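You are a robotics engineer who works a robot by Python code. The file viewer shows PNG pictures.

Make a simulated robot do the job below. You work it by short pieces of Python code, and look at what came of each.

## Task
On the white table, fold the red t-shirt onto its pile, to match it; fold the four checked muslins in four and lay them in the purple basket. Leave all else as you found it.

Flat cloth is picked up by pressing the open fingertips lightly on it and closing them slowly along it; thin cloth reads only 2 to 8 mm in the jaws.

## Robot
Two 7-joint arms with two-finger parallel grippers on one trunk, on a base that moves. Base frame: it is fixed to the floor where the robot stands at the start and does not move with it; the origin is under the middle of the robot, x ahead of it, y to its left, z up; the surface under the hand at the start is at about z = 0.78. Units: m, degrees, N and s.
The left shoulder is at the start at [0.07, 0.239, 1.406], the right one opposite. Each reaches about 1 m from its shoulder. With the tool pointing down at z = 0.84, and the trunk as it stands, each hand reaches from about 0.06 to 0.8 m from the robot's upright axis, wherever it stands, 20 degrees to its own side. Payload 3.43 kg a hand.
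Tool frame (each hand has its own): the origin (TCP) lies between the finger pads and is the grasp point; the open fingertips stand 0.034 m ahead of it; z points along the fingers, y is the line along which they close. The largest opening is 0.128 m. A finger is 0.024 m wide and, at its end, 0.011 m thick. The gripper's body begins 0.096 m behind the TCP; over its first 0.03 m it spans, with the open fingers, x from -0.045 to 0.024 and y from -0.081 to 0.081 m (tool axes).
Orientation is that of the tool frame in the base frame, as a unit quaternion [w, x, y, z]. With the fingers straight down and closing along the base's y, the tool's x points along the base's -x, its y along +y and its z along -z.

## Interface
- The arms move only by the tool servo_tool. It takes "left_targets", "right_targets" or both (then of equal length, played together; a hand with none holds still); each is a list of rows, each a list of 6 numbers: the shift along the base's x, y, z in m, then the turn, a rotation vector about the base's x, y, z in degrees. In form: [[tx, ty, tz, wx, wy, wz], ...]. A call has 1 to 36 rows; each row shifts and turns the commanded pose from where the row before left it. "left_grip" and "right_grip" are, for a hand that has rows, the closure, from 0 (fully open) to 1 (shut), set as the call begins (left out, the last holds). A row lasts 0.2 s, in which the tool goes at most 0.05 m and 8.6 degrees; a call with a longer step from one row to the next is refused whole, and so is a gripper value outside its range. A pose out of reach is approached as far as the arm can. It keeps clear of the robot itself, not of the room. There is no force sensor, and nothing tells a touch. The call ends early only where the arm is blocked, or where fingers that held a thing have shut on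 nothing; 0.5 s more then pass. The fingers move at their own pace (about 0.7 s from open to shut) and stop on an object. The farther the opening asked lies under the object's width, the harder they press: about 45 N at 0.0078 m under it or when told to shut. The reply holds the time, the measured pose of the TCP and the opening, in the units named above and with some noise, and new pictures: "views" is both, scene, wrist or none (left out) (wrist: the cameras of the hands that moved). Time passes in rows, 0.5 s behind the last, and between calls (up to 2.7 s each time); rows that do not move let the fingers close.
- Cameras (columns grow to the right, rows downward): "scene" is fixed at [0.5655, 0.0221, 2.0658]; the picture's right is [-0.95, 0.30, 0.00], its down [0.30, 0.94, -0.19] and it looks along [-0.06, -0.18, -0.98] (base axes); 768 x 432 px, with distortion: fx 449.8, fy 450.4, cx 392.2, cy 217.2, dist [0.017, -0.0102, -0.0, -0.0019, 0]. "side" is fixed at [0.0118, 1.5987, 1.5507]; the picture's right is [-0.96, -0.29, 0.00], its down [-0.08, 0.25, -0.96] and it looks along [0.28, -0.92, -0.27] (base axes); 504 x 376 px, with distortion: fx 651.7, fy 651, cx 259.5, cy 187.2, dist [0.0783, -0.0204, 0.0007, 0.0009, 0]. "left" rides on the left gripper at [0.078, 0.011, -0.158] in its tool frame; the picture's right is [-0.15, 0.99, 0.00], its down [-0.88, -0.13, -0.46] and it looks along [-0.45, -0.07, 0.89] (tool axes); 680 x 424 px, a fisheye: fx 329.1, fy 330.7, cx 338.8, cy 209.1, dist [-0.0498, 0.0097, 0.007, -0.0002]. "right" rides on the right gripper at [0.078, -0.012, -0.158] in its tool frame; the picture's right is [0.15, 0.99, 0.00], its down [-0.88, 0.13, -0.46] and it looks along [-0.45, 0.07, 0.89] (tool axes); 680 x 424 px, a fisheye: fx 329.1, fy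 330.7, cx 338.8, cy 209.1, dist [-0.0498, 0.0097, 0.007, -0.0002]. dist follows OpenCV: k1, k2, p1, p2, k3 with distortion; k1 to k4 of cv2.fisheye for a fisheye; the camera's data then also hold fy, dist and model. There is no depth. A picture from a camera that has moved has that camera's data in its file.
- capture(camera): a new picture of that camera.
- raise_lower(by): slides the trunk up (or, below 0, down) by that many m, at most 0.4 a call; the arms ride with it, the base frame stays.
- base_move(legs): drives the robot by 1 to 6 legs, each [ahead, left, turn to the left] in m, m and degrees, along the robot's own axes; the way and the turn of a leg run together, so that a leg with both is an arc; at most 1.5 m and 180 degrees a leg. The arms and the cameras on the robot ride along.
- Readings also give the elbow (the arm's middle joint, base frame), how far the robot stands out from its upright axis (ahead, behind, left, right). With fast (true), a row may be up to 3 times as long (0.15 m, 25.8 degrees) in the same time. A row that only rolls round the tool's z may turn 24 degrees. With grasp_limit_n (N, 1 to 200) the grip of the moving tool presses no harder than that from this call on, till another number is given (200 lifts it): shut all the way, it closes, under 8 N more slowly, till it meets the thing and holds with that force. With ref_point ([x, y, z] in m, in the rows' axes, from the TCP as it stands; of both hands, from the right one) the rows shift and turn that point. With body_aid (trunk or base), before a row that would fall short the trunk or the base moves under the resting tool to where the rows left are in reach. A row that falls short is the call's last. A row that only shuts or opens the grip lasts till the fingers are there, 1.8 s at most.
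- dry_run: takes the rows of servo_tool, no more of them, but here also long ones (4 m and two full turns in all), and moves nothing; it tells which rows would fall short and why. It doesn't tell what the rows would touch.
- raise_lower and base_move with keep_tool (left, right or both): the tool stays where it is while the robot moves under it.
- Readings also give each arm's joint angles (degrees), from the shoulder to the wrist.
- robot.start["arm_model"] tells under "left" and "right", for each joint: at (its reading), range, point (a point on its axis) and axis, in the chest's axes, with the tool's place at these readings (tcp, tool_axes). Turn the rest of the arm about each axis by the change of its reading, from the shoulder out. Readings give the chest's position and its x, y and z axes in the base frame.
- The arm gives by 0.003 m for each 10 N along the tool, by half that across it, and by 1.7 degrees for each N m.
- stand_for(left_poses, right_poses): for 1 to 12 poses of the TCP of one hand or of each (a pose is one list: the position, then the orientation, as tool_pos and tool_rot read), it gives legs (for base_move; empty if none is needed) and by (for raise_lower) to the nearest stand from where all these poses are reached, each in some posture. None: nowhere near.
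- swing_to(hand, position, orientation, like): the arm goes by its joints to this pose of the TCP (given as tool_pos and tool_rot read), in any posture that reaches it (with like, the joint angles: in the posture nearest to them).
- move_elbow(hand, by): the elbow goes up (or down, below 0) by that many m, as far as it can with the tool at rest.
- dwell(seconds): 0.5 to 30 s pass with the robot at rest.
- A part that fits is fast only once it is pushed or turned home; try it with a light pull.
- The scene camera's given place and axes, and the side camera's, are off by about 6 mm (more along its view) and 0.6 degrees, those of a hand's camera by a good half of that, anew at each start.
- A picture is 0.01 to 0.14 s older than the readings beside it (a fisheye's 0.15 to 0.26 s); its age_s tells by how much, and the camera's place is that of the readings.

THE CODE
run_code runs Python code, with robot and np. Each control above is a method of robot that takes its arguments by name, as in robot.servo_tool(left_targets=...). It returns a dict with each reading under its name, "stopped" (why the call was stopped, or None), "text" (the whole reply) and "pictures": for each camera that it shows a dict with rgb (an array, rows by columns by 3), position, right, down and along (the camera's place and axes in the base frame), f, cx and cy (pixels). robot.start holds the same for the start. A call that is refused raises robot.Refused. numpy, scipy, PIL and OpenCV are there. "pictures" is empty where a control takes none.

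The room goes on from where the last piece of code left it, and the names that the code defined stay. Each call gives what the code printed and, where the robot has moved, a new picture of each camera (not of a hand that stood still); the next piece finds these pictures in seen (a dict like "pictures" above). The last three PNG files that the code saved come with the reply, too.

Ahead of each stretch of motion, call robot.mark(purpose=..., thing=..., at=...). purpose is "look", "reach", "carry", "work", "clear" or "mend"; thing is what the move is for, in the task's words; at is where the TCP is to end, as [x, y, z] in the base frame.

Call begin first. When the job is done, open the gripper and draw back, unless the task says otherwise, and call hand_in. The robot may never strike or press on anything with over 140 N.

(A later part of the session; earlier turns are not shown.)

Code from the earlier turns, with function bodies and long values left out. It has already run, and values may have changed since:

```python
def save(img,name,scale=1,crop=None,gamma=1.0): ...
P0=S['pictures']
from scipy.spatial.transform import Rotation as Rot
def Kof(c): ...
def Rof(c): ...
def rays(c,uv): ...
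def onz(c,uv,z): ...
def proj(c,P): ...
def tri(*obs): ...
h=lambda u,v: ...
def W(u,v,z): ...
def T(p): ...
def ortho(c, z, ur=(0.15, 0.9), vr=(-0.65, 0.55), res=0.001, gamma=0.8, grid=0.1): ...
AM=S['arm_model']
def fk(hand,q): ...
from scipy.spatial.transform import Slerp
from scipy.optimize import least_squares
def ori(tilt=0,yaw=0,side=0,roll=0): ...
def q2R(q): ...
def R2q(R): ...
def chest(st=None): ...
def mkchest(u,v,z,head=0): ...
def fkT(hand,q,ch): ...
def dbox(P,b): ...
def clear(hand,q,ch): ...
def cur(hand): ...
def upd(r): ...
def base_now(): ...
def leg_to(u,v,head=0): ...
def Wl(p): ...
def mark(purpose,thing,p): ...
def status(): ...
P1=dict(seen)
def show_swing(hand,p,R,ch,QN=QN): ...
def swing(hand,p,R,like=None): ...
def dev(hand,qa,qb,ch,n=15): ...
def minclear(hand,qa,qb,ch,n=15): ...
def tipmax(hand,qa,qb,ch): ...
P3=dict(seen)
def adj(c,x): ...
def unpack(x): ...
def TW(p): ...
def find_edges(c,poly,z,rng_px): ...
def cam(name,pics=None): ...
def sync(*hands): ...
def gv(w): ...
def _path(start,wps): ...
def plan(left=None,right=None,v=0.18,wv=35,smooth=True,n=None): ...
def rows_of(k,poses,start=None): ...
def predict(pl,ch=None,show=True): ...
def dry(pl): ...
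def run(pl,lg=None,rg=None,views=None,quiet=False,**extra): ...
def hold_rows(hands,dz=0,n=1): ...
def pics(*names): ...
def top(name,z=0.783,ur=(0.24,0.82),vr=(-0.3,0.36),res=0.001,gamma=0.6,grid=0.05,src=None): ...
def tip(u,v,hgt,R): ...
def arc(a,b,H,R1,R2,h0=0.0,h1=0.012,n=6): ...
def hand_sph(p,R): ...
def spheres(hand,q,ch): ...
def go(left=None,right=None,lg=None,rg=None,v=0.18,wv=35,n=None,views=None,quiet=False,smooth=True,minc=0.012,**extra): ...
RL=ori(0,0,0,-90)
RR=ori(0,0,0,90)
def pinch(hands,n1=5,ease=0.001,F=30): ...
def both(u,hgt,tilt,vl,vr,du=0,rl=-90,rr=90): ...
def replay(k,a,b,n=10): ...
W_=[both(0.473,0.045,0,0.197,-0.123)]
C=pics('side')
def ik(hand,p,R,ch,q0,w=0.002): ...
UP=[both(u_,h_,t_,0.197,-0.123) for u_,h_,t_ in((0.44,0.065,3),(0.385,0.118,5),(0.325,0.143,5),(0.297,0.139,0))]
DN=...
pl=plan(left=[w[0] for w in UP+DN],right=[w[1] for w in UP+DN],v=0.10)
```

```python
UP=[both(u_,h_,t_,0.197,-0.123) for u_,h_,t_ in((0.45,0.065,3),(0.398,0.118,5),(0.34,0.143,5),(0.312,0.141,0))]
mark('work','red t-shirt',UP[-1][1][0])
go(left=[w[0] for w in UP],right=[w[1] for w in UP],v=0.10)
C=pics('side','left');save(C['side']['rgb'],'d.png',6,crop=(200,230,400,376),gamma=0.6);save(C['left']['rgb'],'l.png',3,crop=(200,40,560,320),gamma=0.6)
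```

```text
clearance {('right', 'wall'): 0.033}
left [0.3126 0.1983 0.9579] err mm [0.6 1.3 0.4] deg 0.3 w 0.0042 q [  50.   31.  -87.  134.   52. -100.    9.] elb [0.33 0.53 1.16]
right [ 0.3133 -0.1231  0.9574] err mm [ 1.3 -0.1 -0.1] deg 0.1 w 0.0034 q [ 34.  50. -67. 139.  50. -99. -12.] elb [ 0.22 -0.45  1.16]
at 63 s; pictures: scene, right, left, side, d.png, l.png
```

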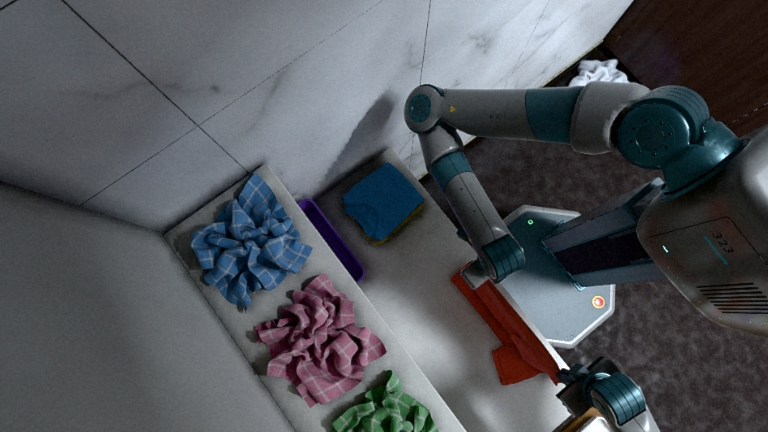

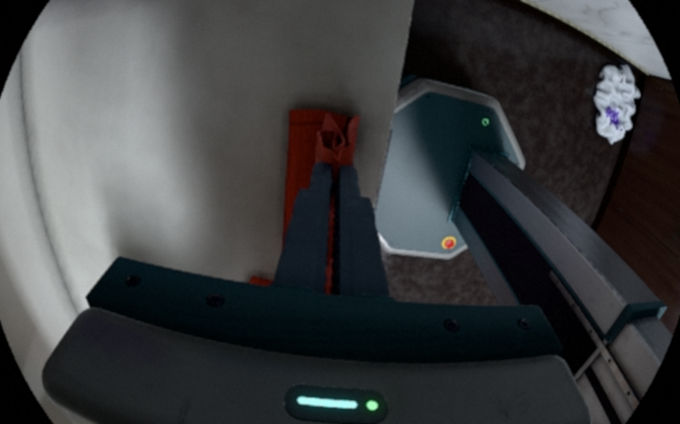

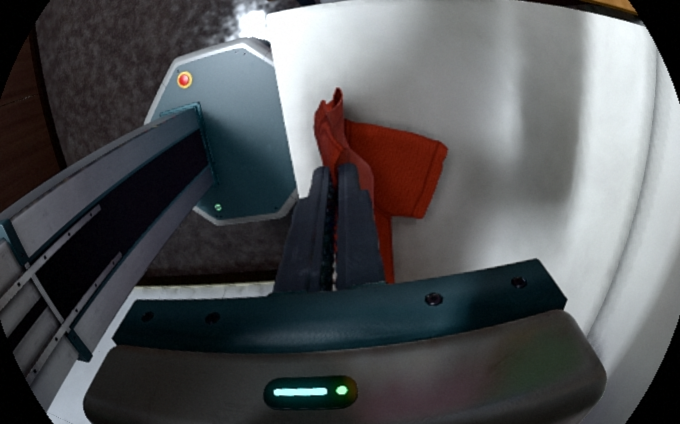

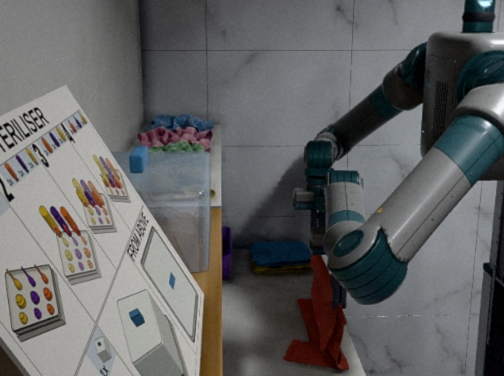

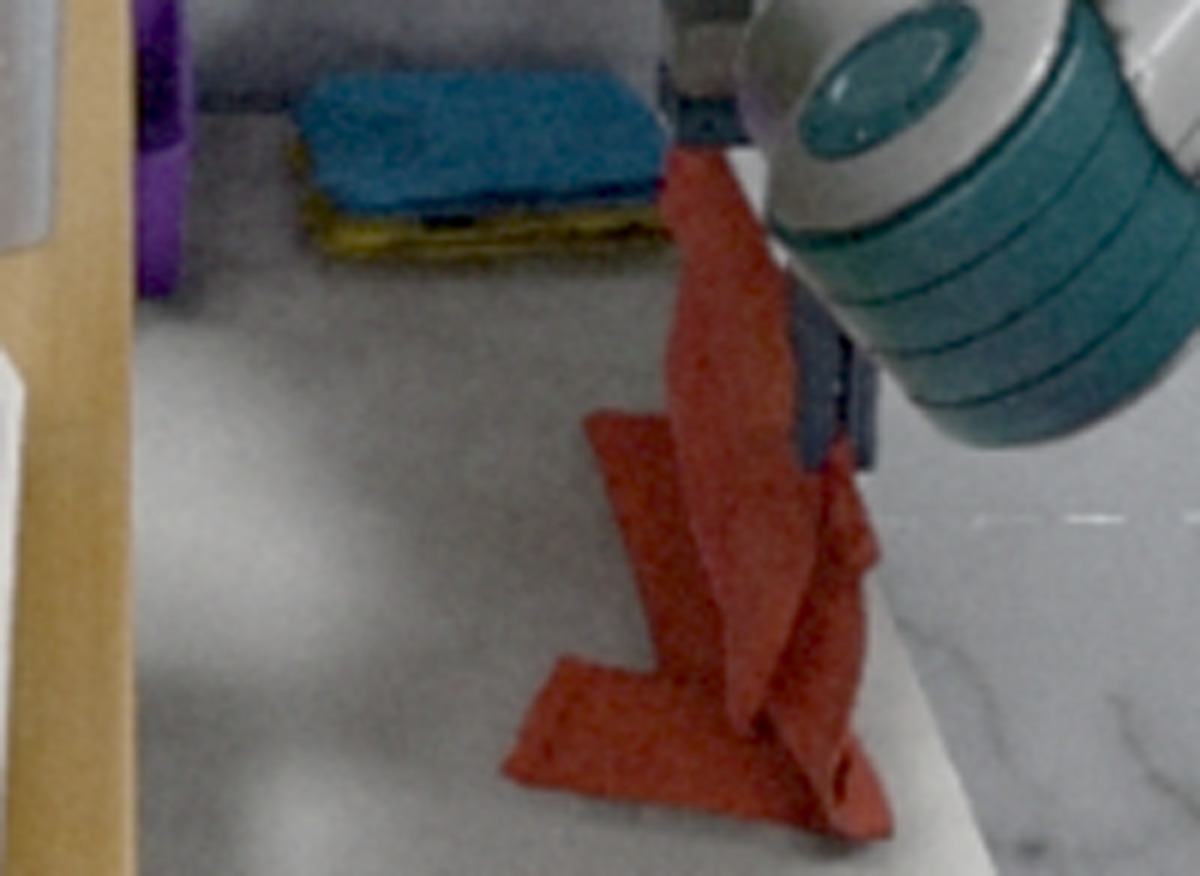

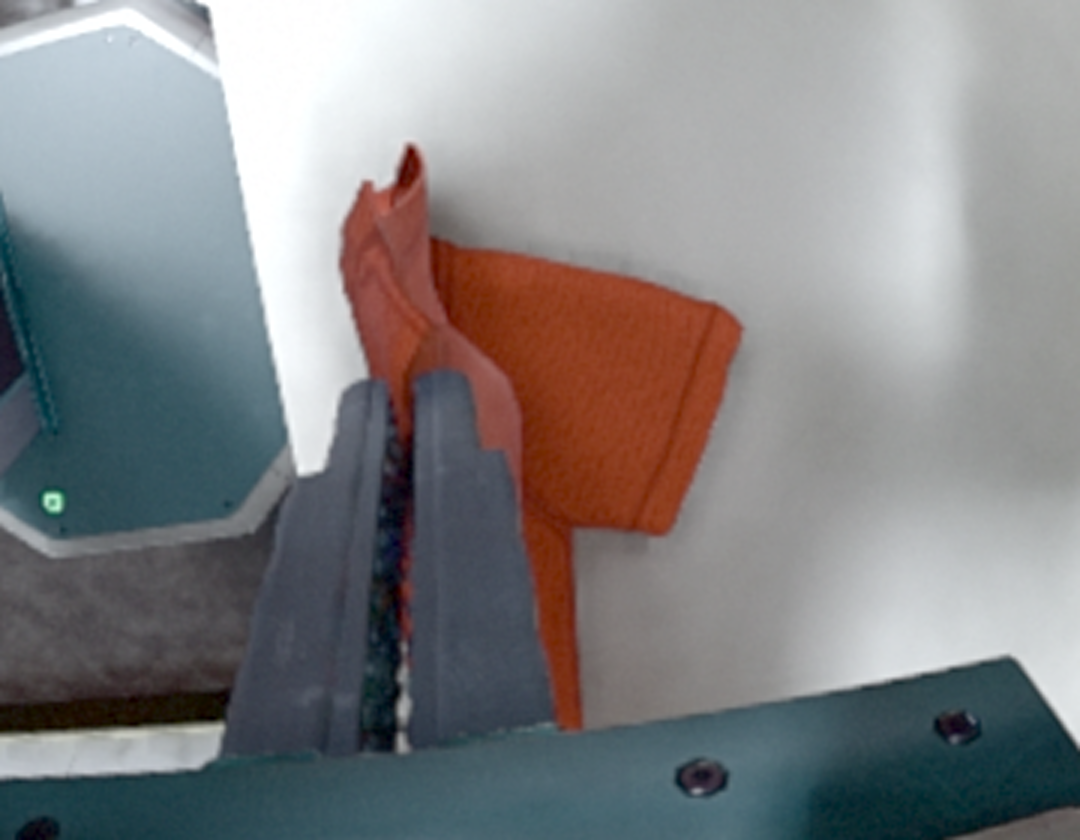

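```python
DN=[both(u_,h_,t_,0.197,-0.123) for u_,h_,t_ in((0.312,0.118,-12),(0.335,0.104,-25),(0.385,0.083,-36),(0.435,0.040,-43),(0.468,0.017,-43))]
mark('work','red t-shirt',DN[-1][1][0])
go(left=[w[0] for w in DN],right=[w[1] for w in DN],v=0.10)
save(np.hstack([top('scene',0.788,ur=(0.24,0.66)),top('left',0.788,ur=(0.24,0.66)),top('right',0.788,ur=(0.24,0.66))]),'o.png')
C=pics('side');save(C['side']['rgb'],'d.png',6,crop=(200,230,400,376),gamma=0.6)
```

```text
clearance {('left', 'shelf'): 0.028, ('right', 'shelf'): 0.028, ('right', 'wall'): 0.034}
left [0.4914 0.1981 0.8248] err mm [0.2 1.1 0.4] deg 0.5 w 0.004 q [  54.    6.  -82.   39.   88. -100.  -56.] elb [0.39 0.35 1.16]
right [ 0.4919 -0.1227  0.8242] err mm [ 0.7  0.3 -0.2] deg 0.2 w 0.0034 q [  52.   18.  -77.   46.   83. -103.  -62.] elb [ 0.37 -0.25  1.15]
at 69 s; pictures: scene, right, left, side, o.png, d.png
```

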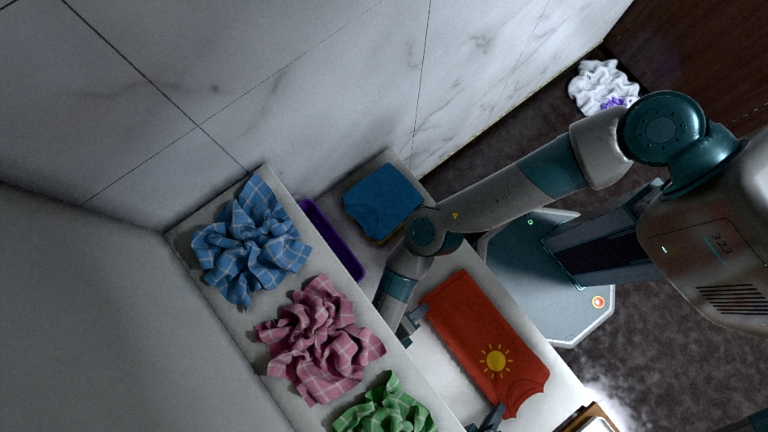

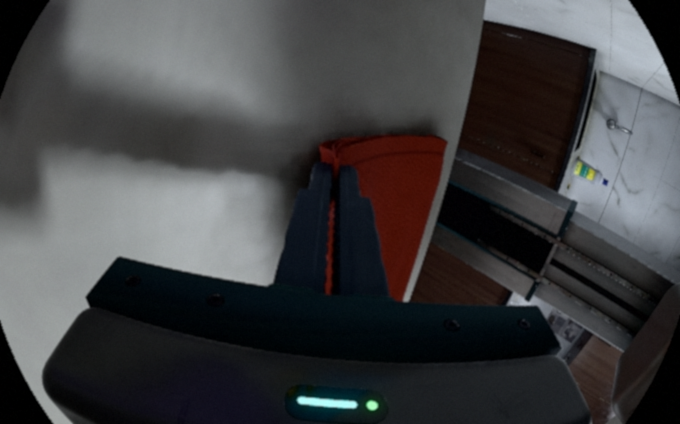

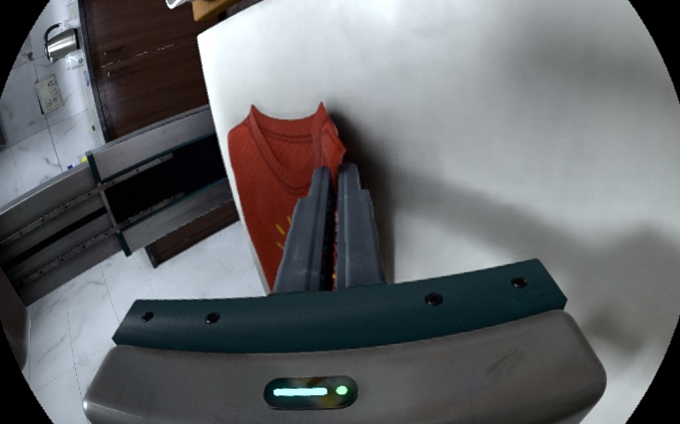

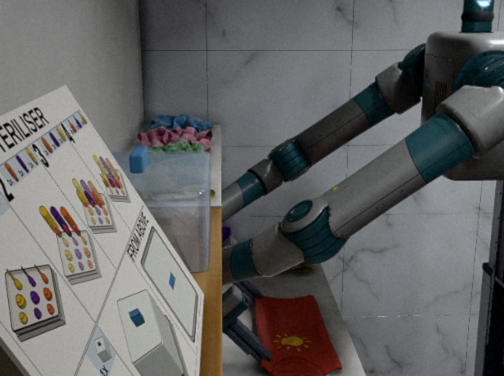

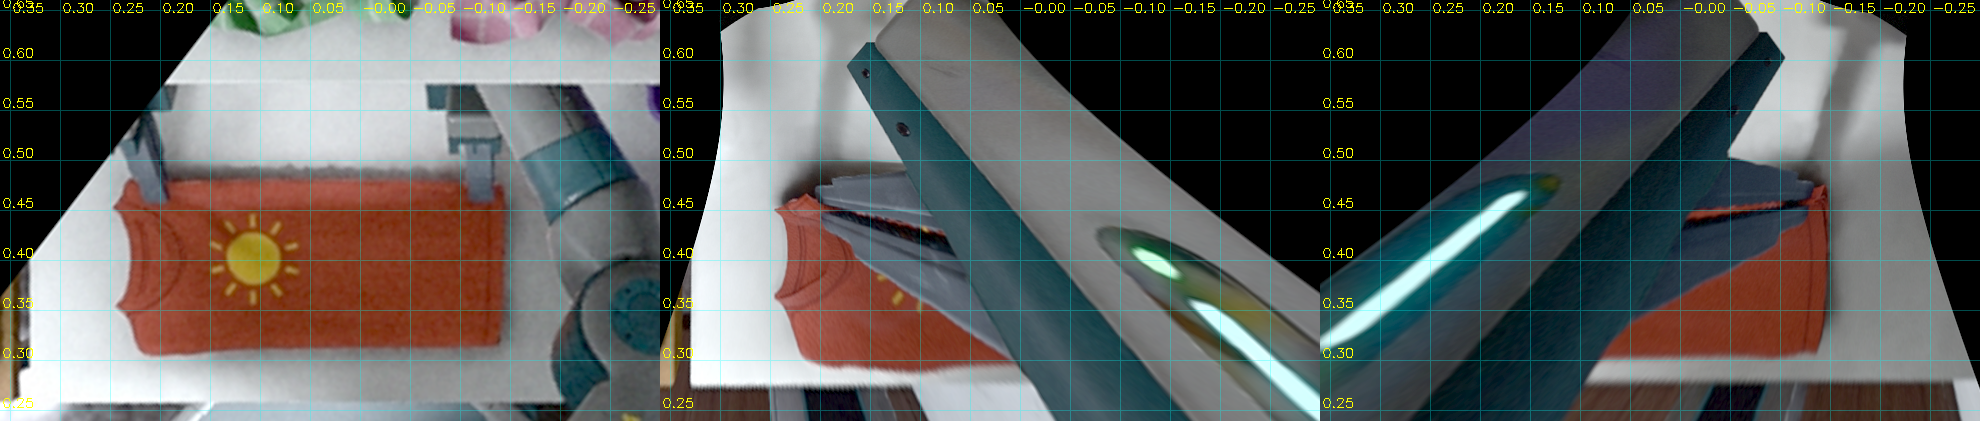

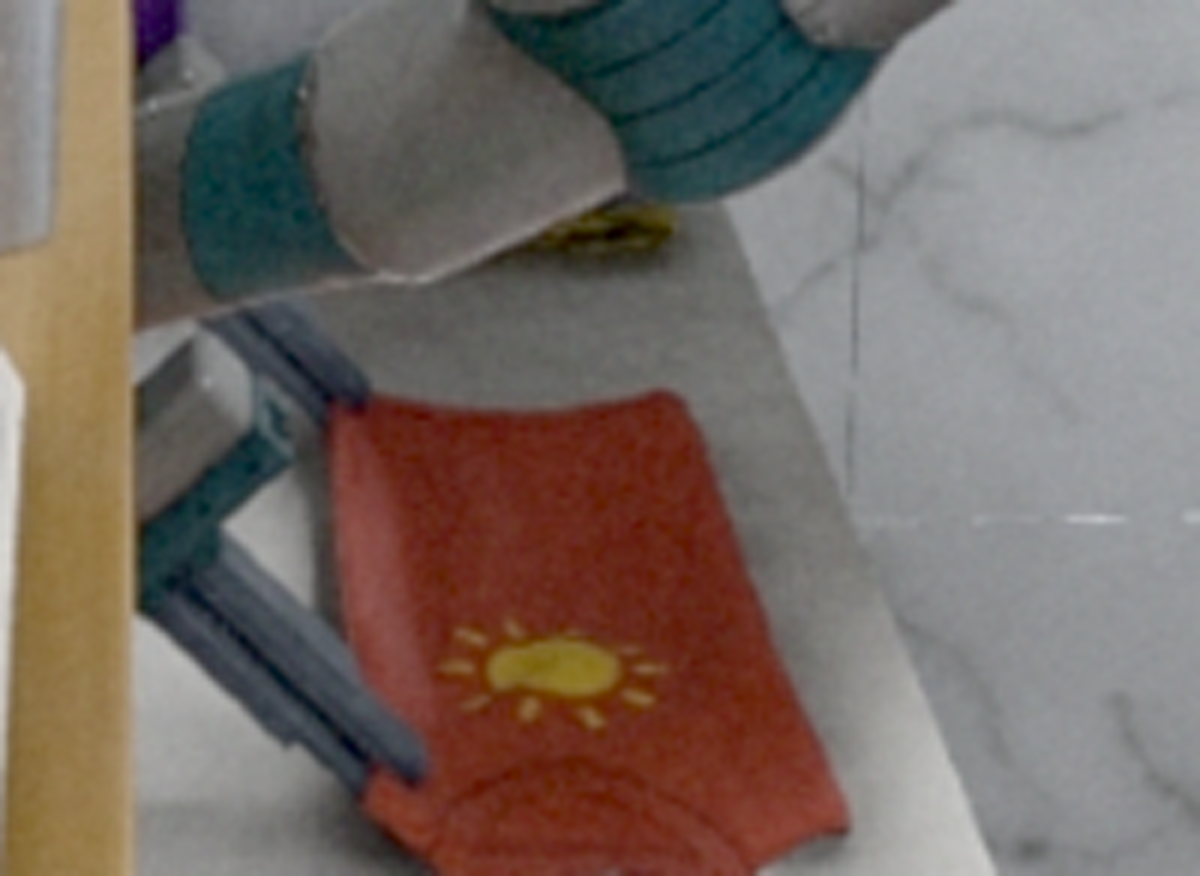

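```python
mark('clear','red t-shirt',[0.49,-0.123,0.87])
run(hold_rows(('left','right'),0.003,1),lg=0.02,rg=0.02,quiet=True)
W_=[both(0.494,0.040,-38,0.197,-0.123),both(0.485,0.068,-20,0.197,-0.123)]
go(left=[w[0] for w in W_],right=[w[1] for w in W_],v=0.12,quiet=True)
mark('reach','red t-shirt',[0.397,0.043,0.87])
go(left=[tip(0.43,0.26,0.09,ori(0,0,0,-75)),tip(0.40,0.27,0.16,ori(20,0,0,-45))],right=[tip(0.43,-0.06,0.07,ori(0,0,0,60)),tip(0.397,0.043,0.055,ori(0))],rg=0.05,v=0.18,wv=40)
save(np.hstack([top('scene',0.788,ur=(0.24,0.66)),top('left',0.788,ur=(0.24,0.66)),top('right',0.788,ur=(0.24,0.66))]),'o.png')
```

```text
clearance {('left', 'shelf'): 0.01, ('right', 'shelf'): 0.01}
Traceback (most recent call last):
  File "code36", line 5, in <module>
    go(left=[w[0] for w in W_],right=[w[1] for w in W_],v=0.12,quiet=True)
    ~~^^^^^^^^^^^^^^^^^^^^^^^^^^^^^^^^^^^^^^^^^^^^^^^^^^^^^^^^^^^^^^^^^^^^
  File "code25", line 20, in go
    if low and min(low.values())<minc: raise RuntimeError('too close; nothing moved')
                                       ^^^^^^^^^^^^^^^^^^^^^^^^^^^^^^^^^^^^^^^^^^^^^^
RuntimeError: too close; nothing moved
at 71 s; pictures: scene, right, left, side
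```

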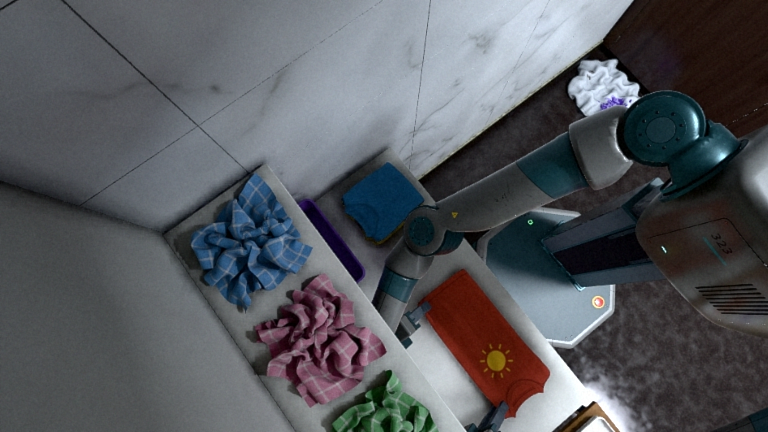

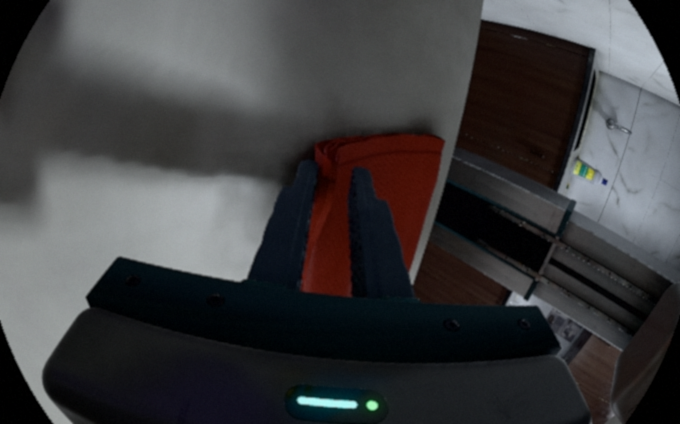

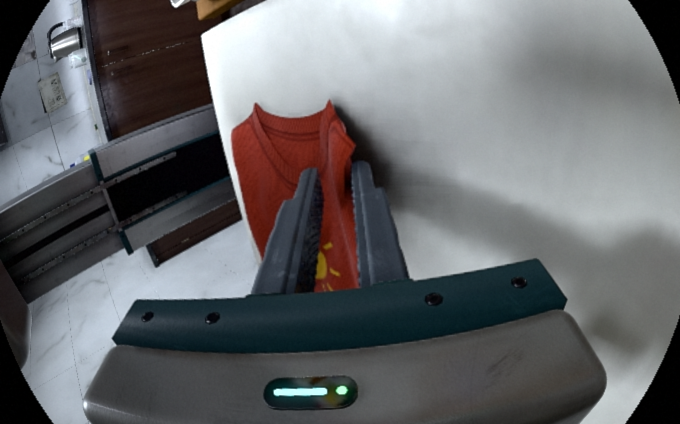

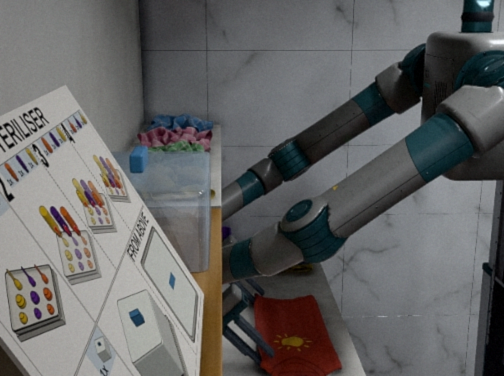

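```python
mark('reach','red t-shirt',[0.397,0.043,0.87])
W_=[both(0.494,0.038,-38,0.197,-0.123),both(0.487,0.047,-15,0.197,-0.123)]
go(left=[w[0] for w in W_]+[tip(0.45,0.24,0.06,ori(3,0,0,-80)),tip(0.40,0.27,0.16,ori(20,0,0,-45))],
   right=[w[1] for w in W_]+[tip(0.45,-0.08,0.055,ori(0,0,0,70)),tip(0.397,0.043,0.055,ori(0))],v=0.16,wv=40)
save(np.hstack([top('scene',0.788,ur=(0.24,0.66)),top('left',0.788,ur=(0.24,0.66)),top('right',0.788,ur=(0.24,0.66))]),'o.png')
```

```text
clearance {('left', 'shelf'): 0.022, ('right', 'shelf'): 0.023}
left [0.3884 0.2719 0.9746] err mm [0.1 1.9 0.2] deg 0.3 w 0.0199 q [ 44.  43. -80. 138.  30. -98.  42.] elb [0.28 0.61 1.17]
right [0.3974 0.0438 0.8717] err mm [0.4 0.8 0.2] deg 0.3 w 0.0203 q [  30.   21.  -64.  110.   37. -103.   69.] elb [ 0.26 -0.26  1.06]
at 76 s; pictures: scene, right, left, side, o.png
```

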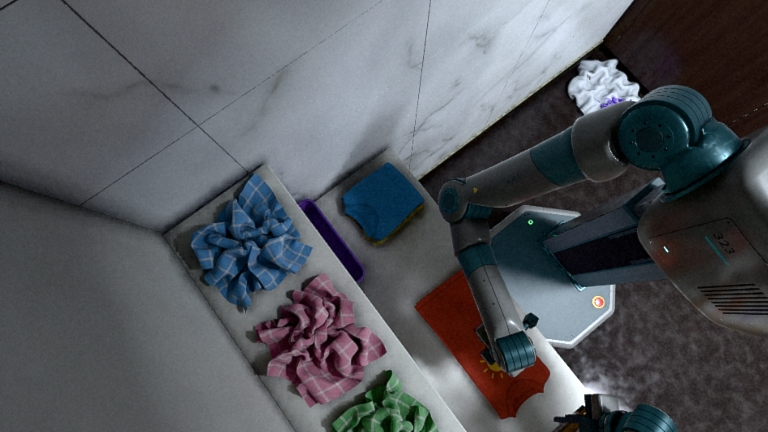

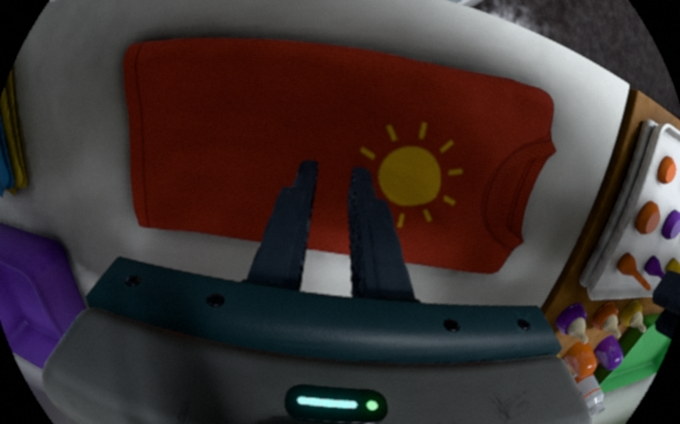

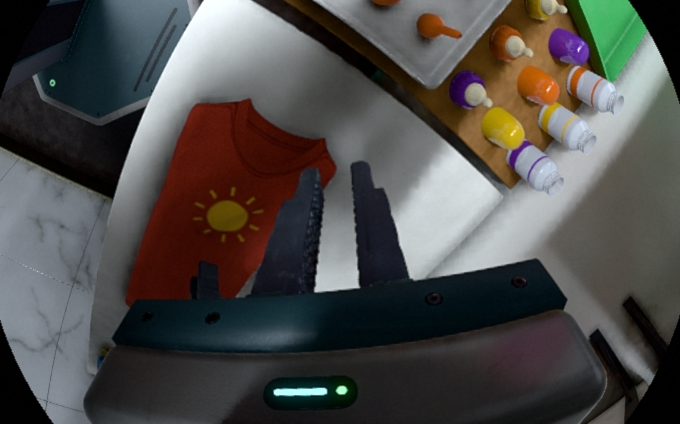

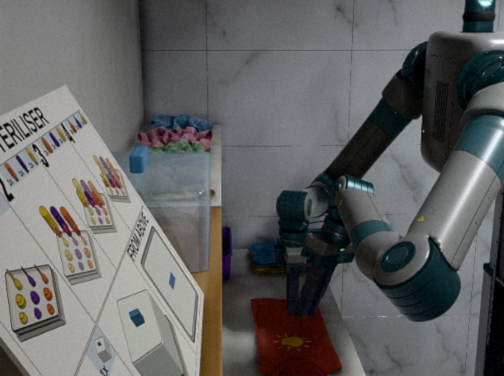

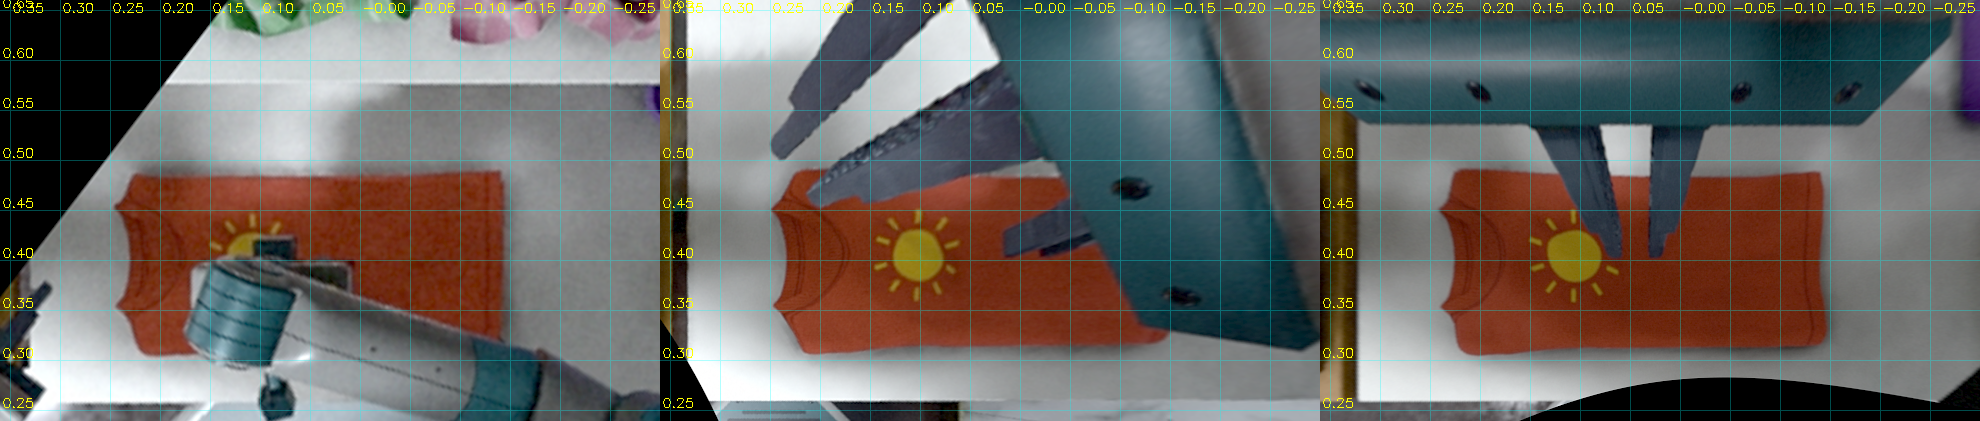

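```python
PILE0=dict(P1)
ims=[]
for z_ in (0.805,0.815):
    ims.append(np.hstack([ortho(cam(n,src),z_,ur=(0.24,0.56),vr=(-0.57,-0.29),res=0.0007,gamma=0.55,grid=0.05) for n,src in (('scene',P1),('right',P3),('left',P0),('side',P1))]))
save(np.vstack(ims),'p.png')
save(P3['right']['rgb'],'r.png',5,crop=(0,0,200,200),gamma=0.55)
```

```text
at 76 s; pictures: p.png, r.png
```

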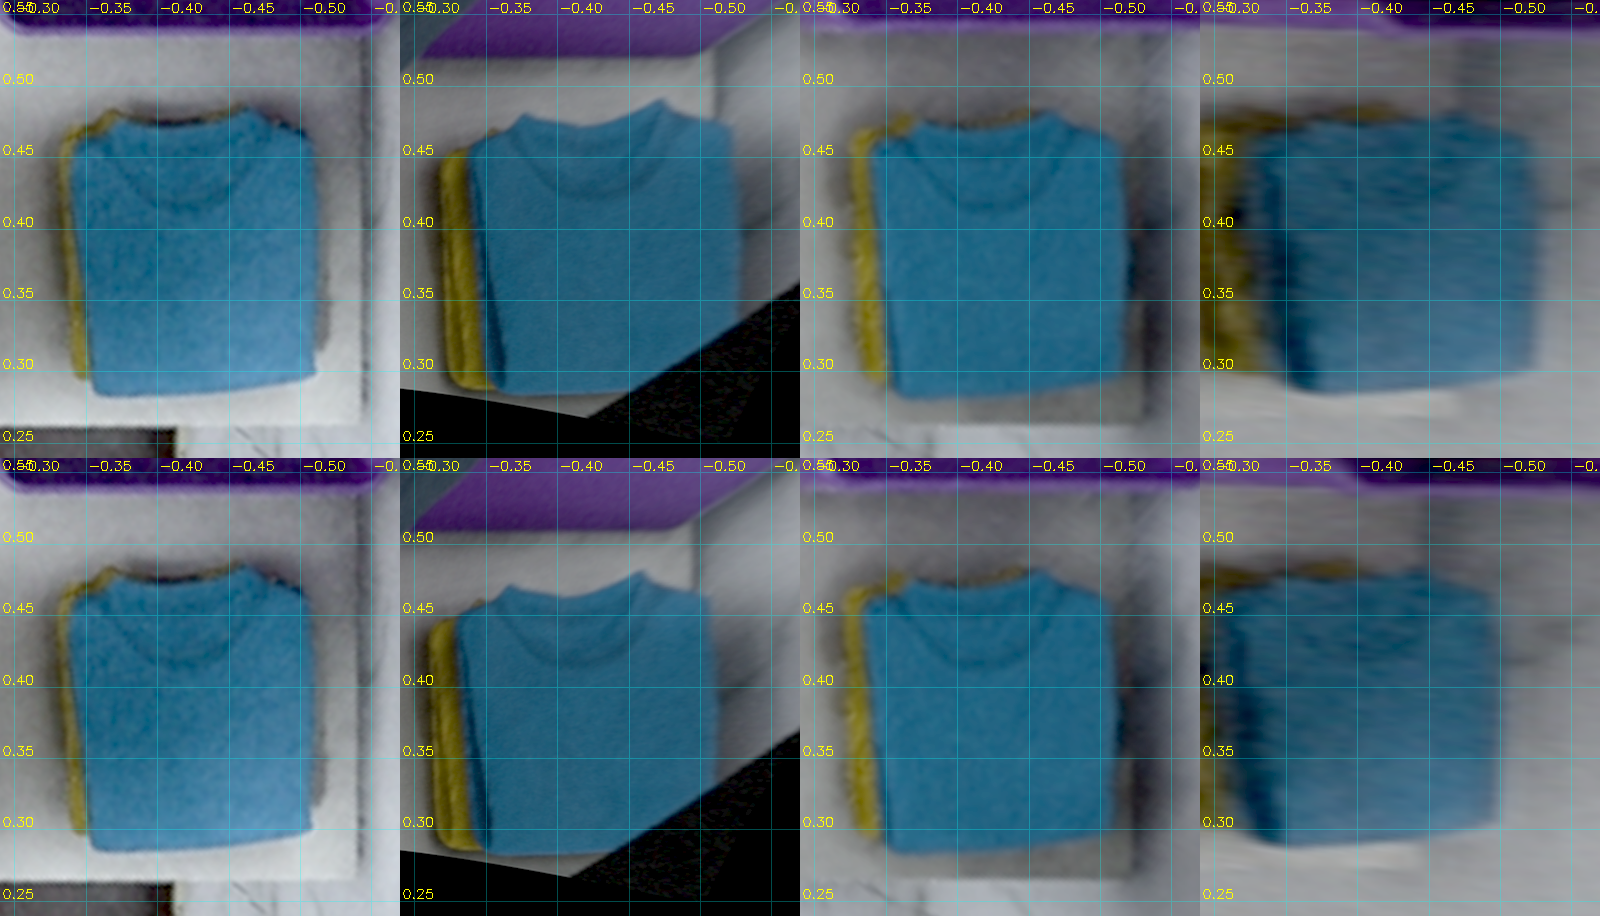

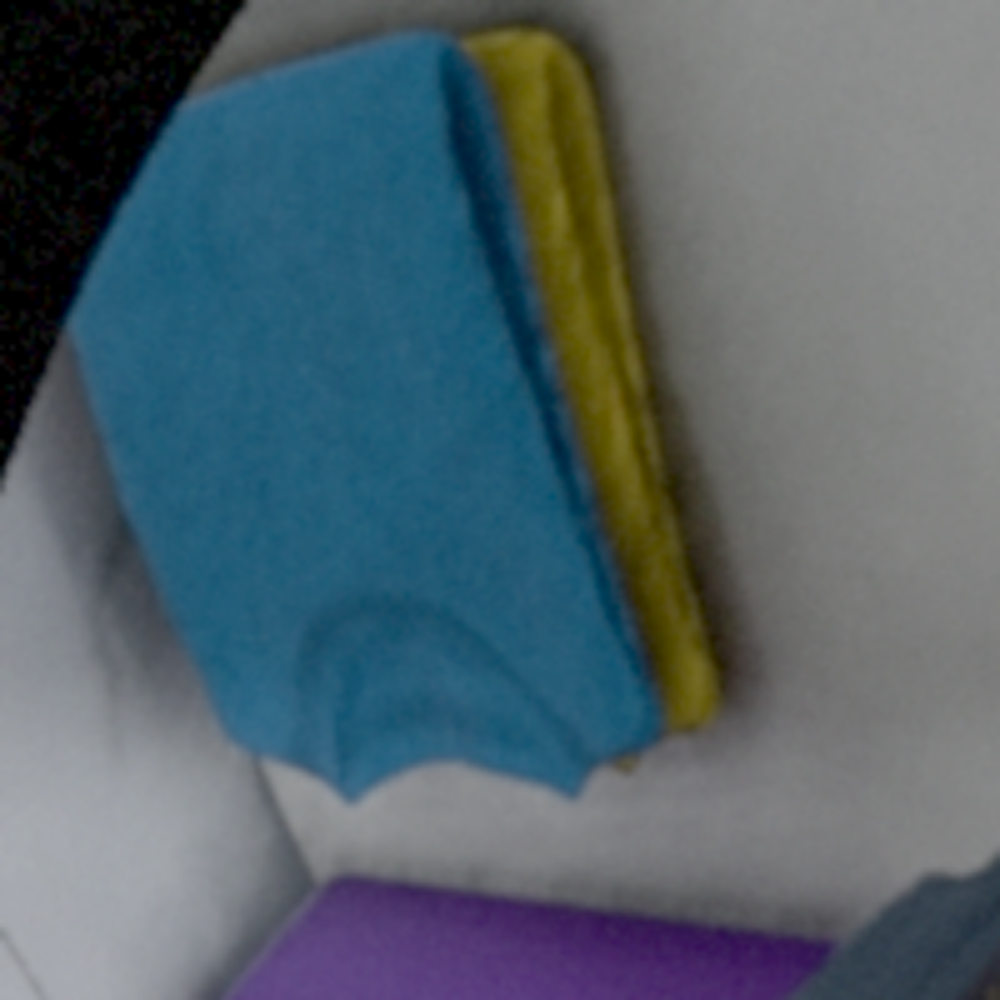

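```python
def sim(hand,wps,q=None,ch=None,start=None,step=0.03,verbose=True):
    ch=ch or chest(); q=cur(hand)[2] if q is None else np.array(q,float)
    p0,R0_=start or fkT(hand,q,ch)[:2]; worst={}
    for p,R in wps:
        n=max(2,int(np.linalg.norm(p-p0)/step),int(np.degrees(Rot.from_matrix(R@R0_.T).magnitude())/8)); sl=Slerp([0,1],Rot.from_matrix([R0_,R])); mc={};me=0
        for t in np.linspace(0,1,n+1)[1:]:
            q,e=ik(hand,p0+(p-p0)*t,sl(t).as_matrix(),ch,q); me=max(me,e)
            for a,b in clear(hand,q,ch).items(): mc[a]=min(mc.get(a,9),b); worst[a]=min(worst.get(a,9),b)
        worst['err']=max(worst.get('err',0),me)
        if verbose: print(hand[0],p.round(3),q.round(),'elb',fkT(hand,q,ch)[2][3].round(2),'err %.3f'%me,{a:b for a,b in mc.items() if b<0.05})
        p0,R0_=p,R
    return q,worst
vp=-0.421
def RP(t): return ori(t,2,0,-90)
PATH=[tip(0.399,0.045,0,ori(0)),tip(0.399,0.045,0.20,ori(0)),tip(0.43,-0.08,0.225,ori(22,0,0,-60)),tip(0.45,-0.25,0.235,RP(38)),tip(0.45,vp,0.225,RP(42)),tip(0.385,vp,0.15,RP(45)),tip(0.305,vp,0.045,RP(45)),tip(0.27,vp,0.07,RP(45))]
sim('right',PATH);print()
_=sim('right',PATH[:2],verbose=False)
sim('right',PATH[2:],q=_[0],ch=mkchest(-0.025,0.1,1.455),start=(PATH[1][0]+[0,0,0.05],PATH[1][1]))
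```

```text
r [0.399 0.045 0.816] [ 28.  20. -66. 102.  34. -95.  66.] elb [ 0.25 -0.26  1.05] err 0.000 {}
r [0.399 0.045 1.016] [  51.   23.  -71.  123.   60. -109.   89.] elb [ 0.36 -0.28  1.16] err 0.000 {}
r [ 0.417 -0.08   1.039] [  38.   40.  -59.  141.   35. -109.  135.] elb [ 0.27 -0.39  1.14] err 0.000 {}
r [ 0.429 -0.251  1.044] [ -3.  59. -17. 141.  27. -76. 139.] elb [ 0.06 -0.5   1.18] err 0.016 {'wall': -0.024}
r [ 0.427 -0.422  1.033] [-45.  69.  23. 125.  40. -42. 126.] elb [-0.04 -0.54  1.28] err 0.000 {'wall': -0.065}
r [ 0.361 -0.422  0.957] [-50.  56.  19. 123.  30. -32. 120.] elb [-0.12 -0.5   1.24] err 0.000 {'wall': -0.052}
r [ 0.281 -0.422  0.852] [-52.  47.  11. 112.  23. -17. 114.] elb [-0.17 -0.45  1.2 ] err 0.000 {'wall': -0.011}
r [ 0.246 -0.422  0.877] [-60.  45.  16. 116.  23. -16. 114.] elb [-0.2  -0.45  1.23] err 0.000 {'wall': 0.025}

r [ 0.417 -0.08   1.039] [  31.   40.  -60.  137.   28. -103.  132.] elb [ 0.24 -0.39  1.17] err 0.000 {}
r [ 0.429 -0.251  1.044] [  9.  68. -45. 137.  16. -66. 157.] elb [ 0.09 -0.53  1.28] err 0.000 {'wall': -0.052}
r [ 0.427 -0.422  1.033] [-48.  83.   6. 121.  14. -30. 159.] elb [ 0.03 -0.57  1.4 ] err 0.000 {'wall': -0.089}
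r [ 0.361 -0.422  0.957] [-48.  67.   2. 116.   1. -24. 155.] elb [-0.06 -0.53  1.32] err 0.000 {'wall': -0.08}
r [ 0.281 -0.422  0.852] [-47.  51.  -2. 104. -10. -12. 149.] elb [-0.13 -0.47  1.25] err 0.000 {'wall': -0.042}
r [ 0.246 -0.422  0.877] [-55.  50.   5. 109. -11. -11. 149.] elb [-0.17 -0.47  1.27] err 0.000 {'wall': 0.007}
at 76 s; pictures: none, as the robot has not moved
```

```python
def simbase(hand,q,ch0,ch1,n=8):
    p,R,_,_=fkT(hand,q,ch0); sl=Slerp([0,1],Rot.from_matrix([ch0[1],ch1[1]]))
    for t in np.linspace(0,1,n+1)[1:]: q,e=ik(hand,p,R,(ch0[0]+(ch1[0]-ch0[0])*t,sl(t).as_matrix()),q)
    return q
def swivel(hand,q,ch,dz):
    p,R,pts,_=fkT(hand,q,ch); zt=pts[3][2]+dz
    rg=np.array(AM[hand]['range'],float); rg[5]=[-112,112]
    def f(x):
        a,B,pp,_=fkT(hand,x,ch); return np.r_[(a-p)*100,Rot.from_matrix(B@R.T).as_rotvec()*30,(pp[3][2]-zt),np.radians(x-q)*0.01]
    return least_squares(f,np.clip(q,rg[:,0]+.01,rg[:,1]-.01),bounds=(rg[:,0],rg[:,1])).x
for b in ((-0.2,0.18),(-0.25,0.18),(-0.22,0.24)):
    chn=mkchest(b[0],b[1],1.405); q=simbase('right',cur('right')[2],chest(),chn); print(b,q.round()); sim('right',PATH,q=q,ch=chn)
```

```text
(-0.2, 0.18) [ 42.  22. -58.  84.  46. -93.  48.]
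r [0.399 0.045 0.816] [ 40.  19. -59.  75.  43. -86.  45.] elb [ 0.15 -0.17  1.1 ] err 0.000 {}
r [0.399 0.045 1.016] [  50.   23.  -53.   96.   54. -109.   55.] elb [ 0.19 -0.2   1.16] err 0.000 {}
r [ 0.417 -0.08   1.039] [  34.   34.  -33.  112.   36. -102.  100.] elb [ 0.1  -0.28  1.12] err 0.000 {}
r [ 0.429 -0.251  1.044] [ 16.  44.  -9. 111.  37. -78. 109.] elb [-0.02 -0.35  1.12] err 0.000 {}
r [ 0.427 -0.422  1.033] [  8.  53.   2.  92.  55. -60.  88.] elb [-0.06 -0.4   1.16] err 0.000 {}
r [ 0.361 -0.422  0.957] [ -8.  49.  10.  95.  54. -48.  84.] elb [-0.14 -0.39  1.13] err 0.000 {}
r [ 0.281 -0.422  0.852] [-20.  44.  11.  90.  58. -34.  73.] elb [-0.2  -0.36  1.11] err 0.000 {}
r [ 0.246 -0.422  0.877] [-28.  45.  16.  97.  58. -35.  76.] elb [-0.24 -0.37  1.13] err 0.000 {}
(-0.25, 0.18) [ 46.  18. -58.  73.  46. -90.  42.]
r [0.399 0.045 0.816] [ 45.  15. -59.  62.  45. -83.  38.] elb [ 0.13 -0.14  1.12] err 0.000 {}
r [0.399 0.045 1.016] [  54.   20.  -53.   85.   53. -106.   48.] elb [ 0.16 -0.18  1.18] err 0.000 {}
r [ 0.417 -0.08   1.039] [ 39.  31. -35. 103.  36. -98.  96.] elb [ 0.08 -0.26  1.13] err 0.000 {}
r [ 0.429 -0.251  1.044] [ 23.  41. -13. 102.  37. -77. 106.] elb [-0.02 -0.34  1.12] err 0.000 {}
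r [ 0.427 -0.422  1.033] [ 19.  50.  -4.  84.  53. -61.  85.] elb [-0.06 -0.39  1.16] err 0.000 {}
r [ 0.361 -0.422  0.957] [  2.  49.   3.  88.  54. -49.  83.] elb [-0.14 -0.38  1.13] err 0.000 {}
r [ 0.281 -0.422  0.852] [-11.  45.   5.  85.  57. -35.  74.] elb [-0.21 -0.36  1.1 ] err 0.000 {}
r [ 0.246 -0.422  0.877] [-19.  46.  11.  93.  56. -37.  78.] elb [-0.25 -0.37  1.12] err 0.000 {}
(-0.22, 0.24) [ 43.  26. -56.  82.  48. -90.  42.]
r [0.399 0.045 0.816] [ 41.  23. -58.  73.  46. -84.  39.] elb [ 0.13 -0.14  1.11] err 0.000 {}
r [0.399 0.045 1.016] [  51.   29.  -52.   93.   56. -106.   48.] elb [ 0.16 -0.18  1.18] err 0.000 {}
r [ 0.417 -0.08   1.039] [ 35.  39. -32. 107.  40. -96.  95.] elb [ 0.07 -0.26  1.14] err 0.000 {}
r [ 0.429 -0.251  1.044] [ 17.  49.  -9. 102.  44. -72. 103.] elb [-0.04 -0.32  1.14] err 0.000 {}
r [ 0.427 -0.422  1.033] [ 15.  55.  -0.  79.  62. -57.  77.] elb [-0.06 -0.35  1.18] err 0.000 {}
r [ 0.361 -0.422  0.957] [ -2.  52.   8.  83.  64. -46.  73.] elb [-0.13 -0.34  1.15] err 0.000 {}
r [ 0.281 -0.422  0.852] [-13.  46.  11.  79.  71. -36.  59.] elb [-0.19 -0.31  1.11] err 0.000 {}
r [ 0.246 -0.422  0.877] [-22.  48.  17.  86.  71. -36.  62.] elb [-0.23 -0.32  1.13] err 0.000 {}
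at 76 s; pictures: none, as the robot has not moved
```

```python
mark('reach','red t-shirt',[0.399,0.044,0.8145])
upd(robot.base_move(legs=[leg_to(-0.2,0.18,0)],keep_tool='both')); sync(); status()
go(right=[tip(0.399,0.044,0.02,ori(0)),tip(0.399,0.044,-0.0018,ori(0))],rg=0.05,v=[0.08,0.05])
mark('work','red t-shirt',[0.399,0.044,0.8155])
pinch(('right',))
```

```text
t 80.1 base [-0.207  0.182  0.1  ] chest z 1.406
left [0.3876 0.2729 0.9743] z [ 0.34  0.   -0.94] y [0.66 0.71 0.24] w 0.0199 q [ 54.  27. -76. 108.  39. -91.  29.] elb [0.19 0.59 1.18] {}
right [0.3982 0.0447 0.8711] z [ 0.    0.01 -1.  ] y [-0.    1.    0.01] w 0.0203 q [ 42.  22. -58.  85.  46. -93.  48.] elb [ 0.15 -0.19  1.11] {}
right [0.3988 0.0444 0.8181] err mm [-0.2  0.4  3.4] deg 0.3 w 0.0503 q [ 40.  20. -59.  77.  43. -86.  45.] elb [ 0.14 -0.18  1.1 ]
mid [0.0044]
right [0.3991 0.0445 0.817 ] err mm [0.1 0.5 1.3] deg 0.3 w 0.004 q [ 40.  20. -59.  77.  43. -87.  45.] elb [ 0.14 -0.18  1.1 ]
at 87 s; pictures: scene, right, side
```

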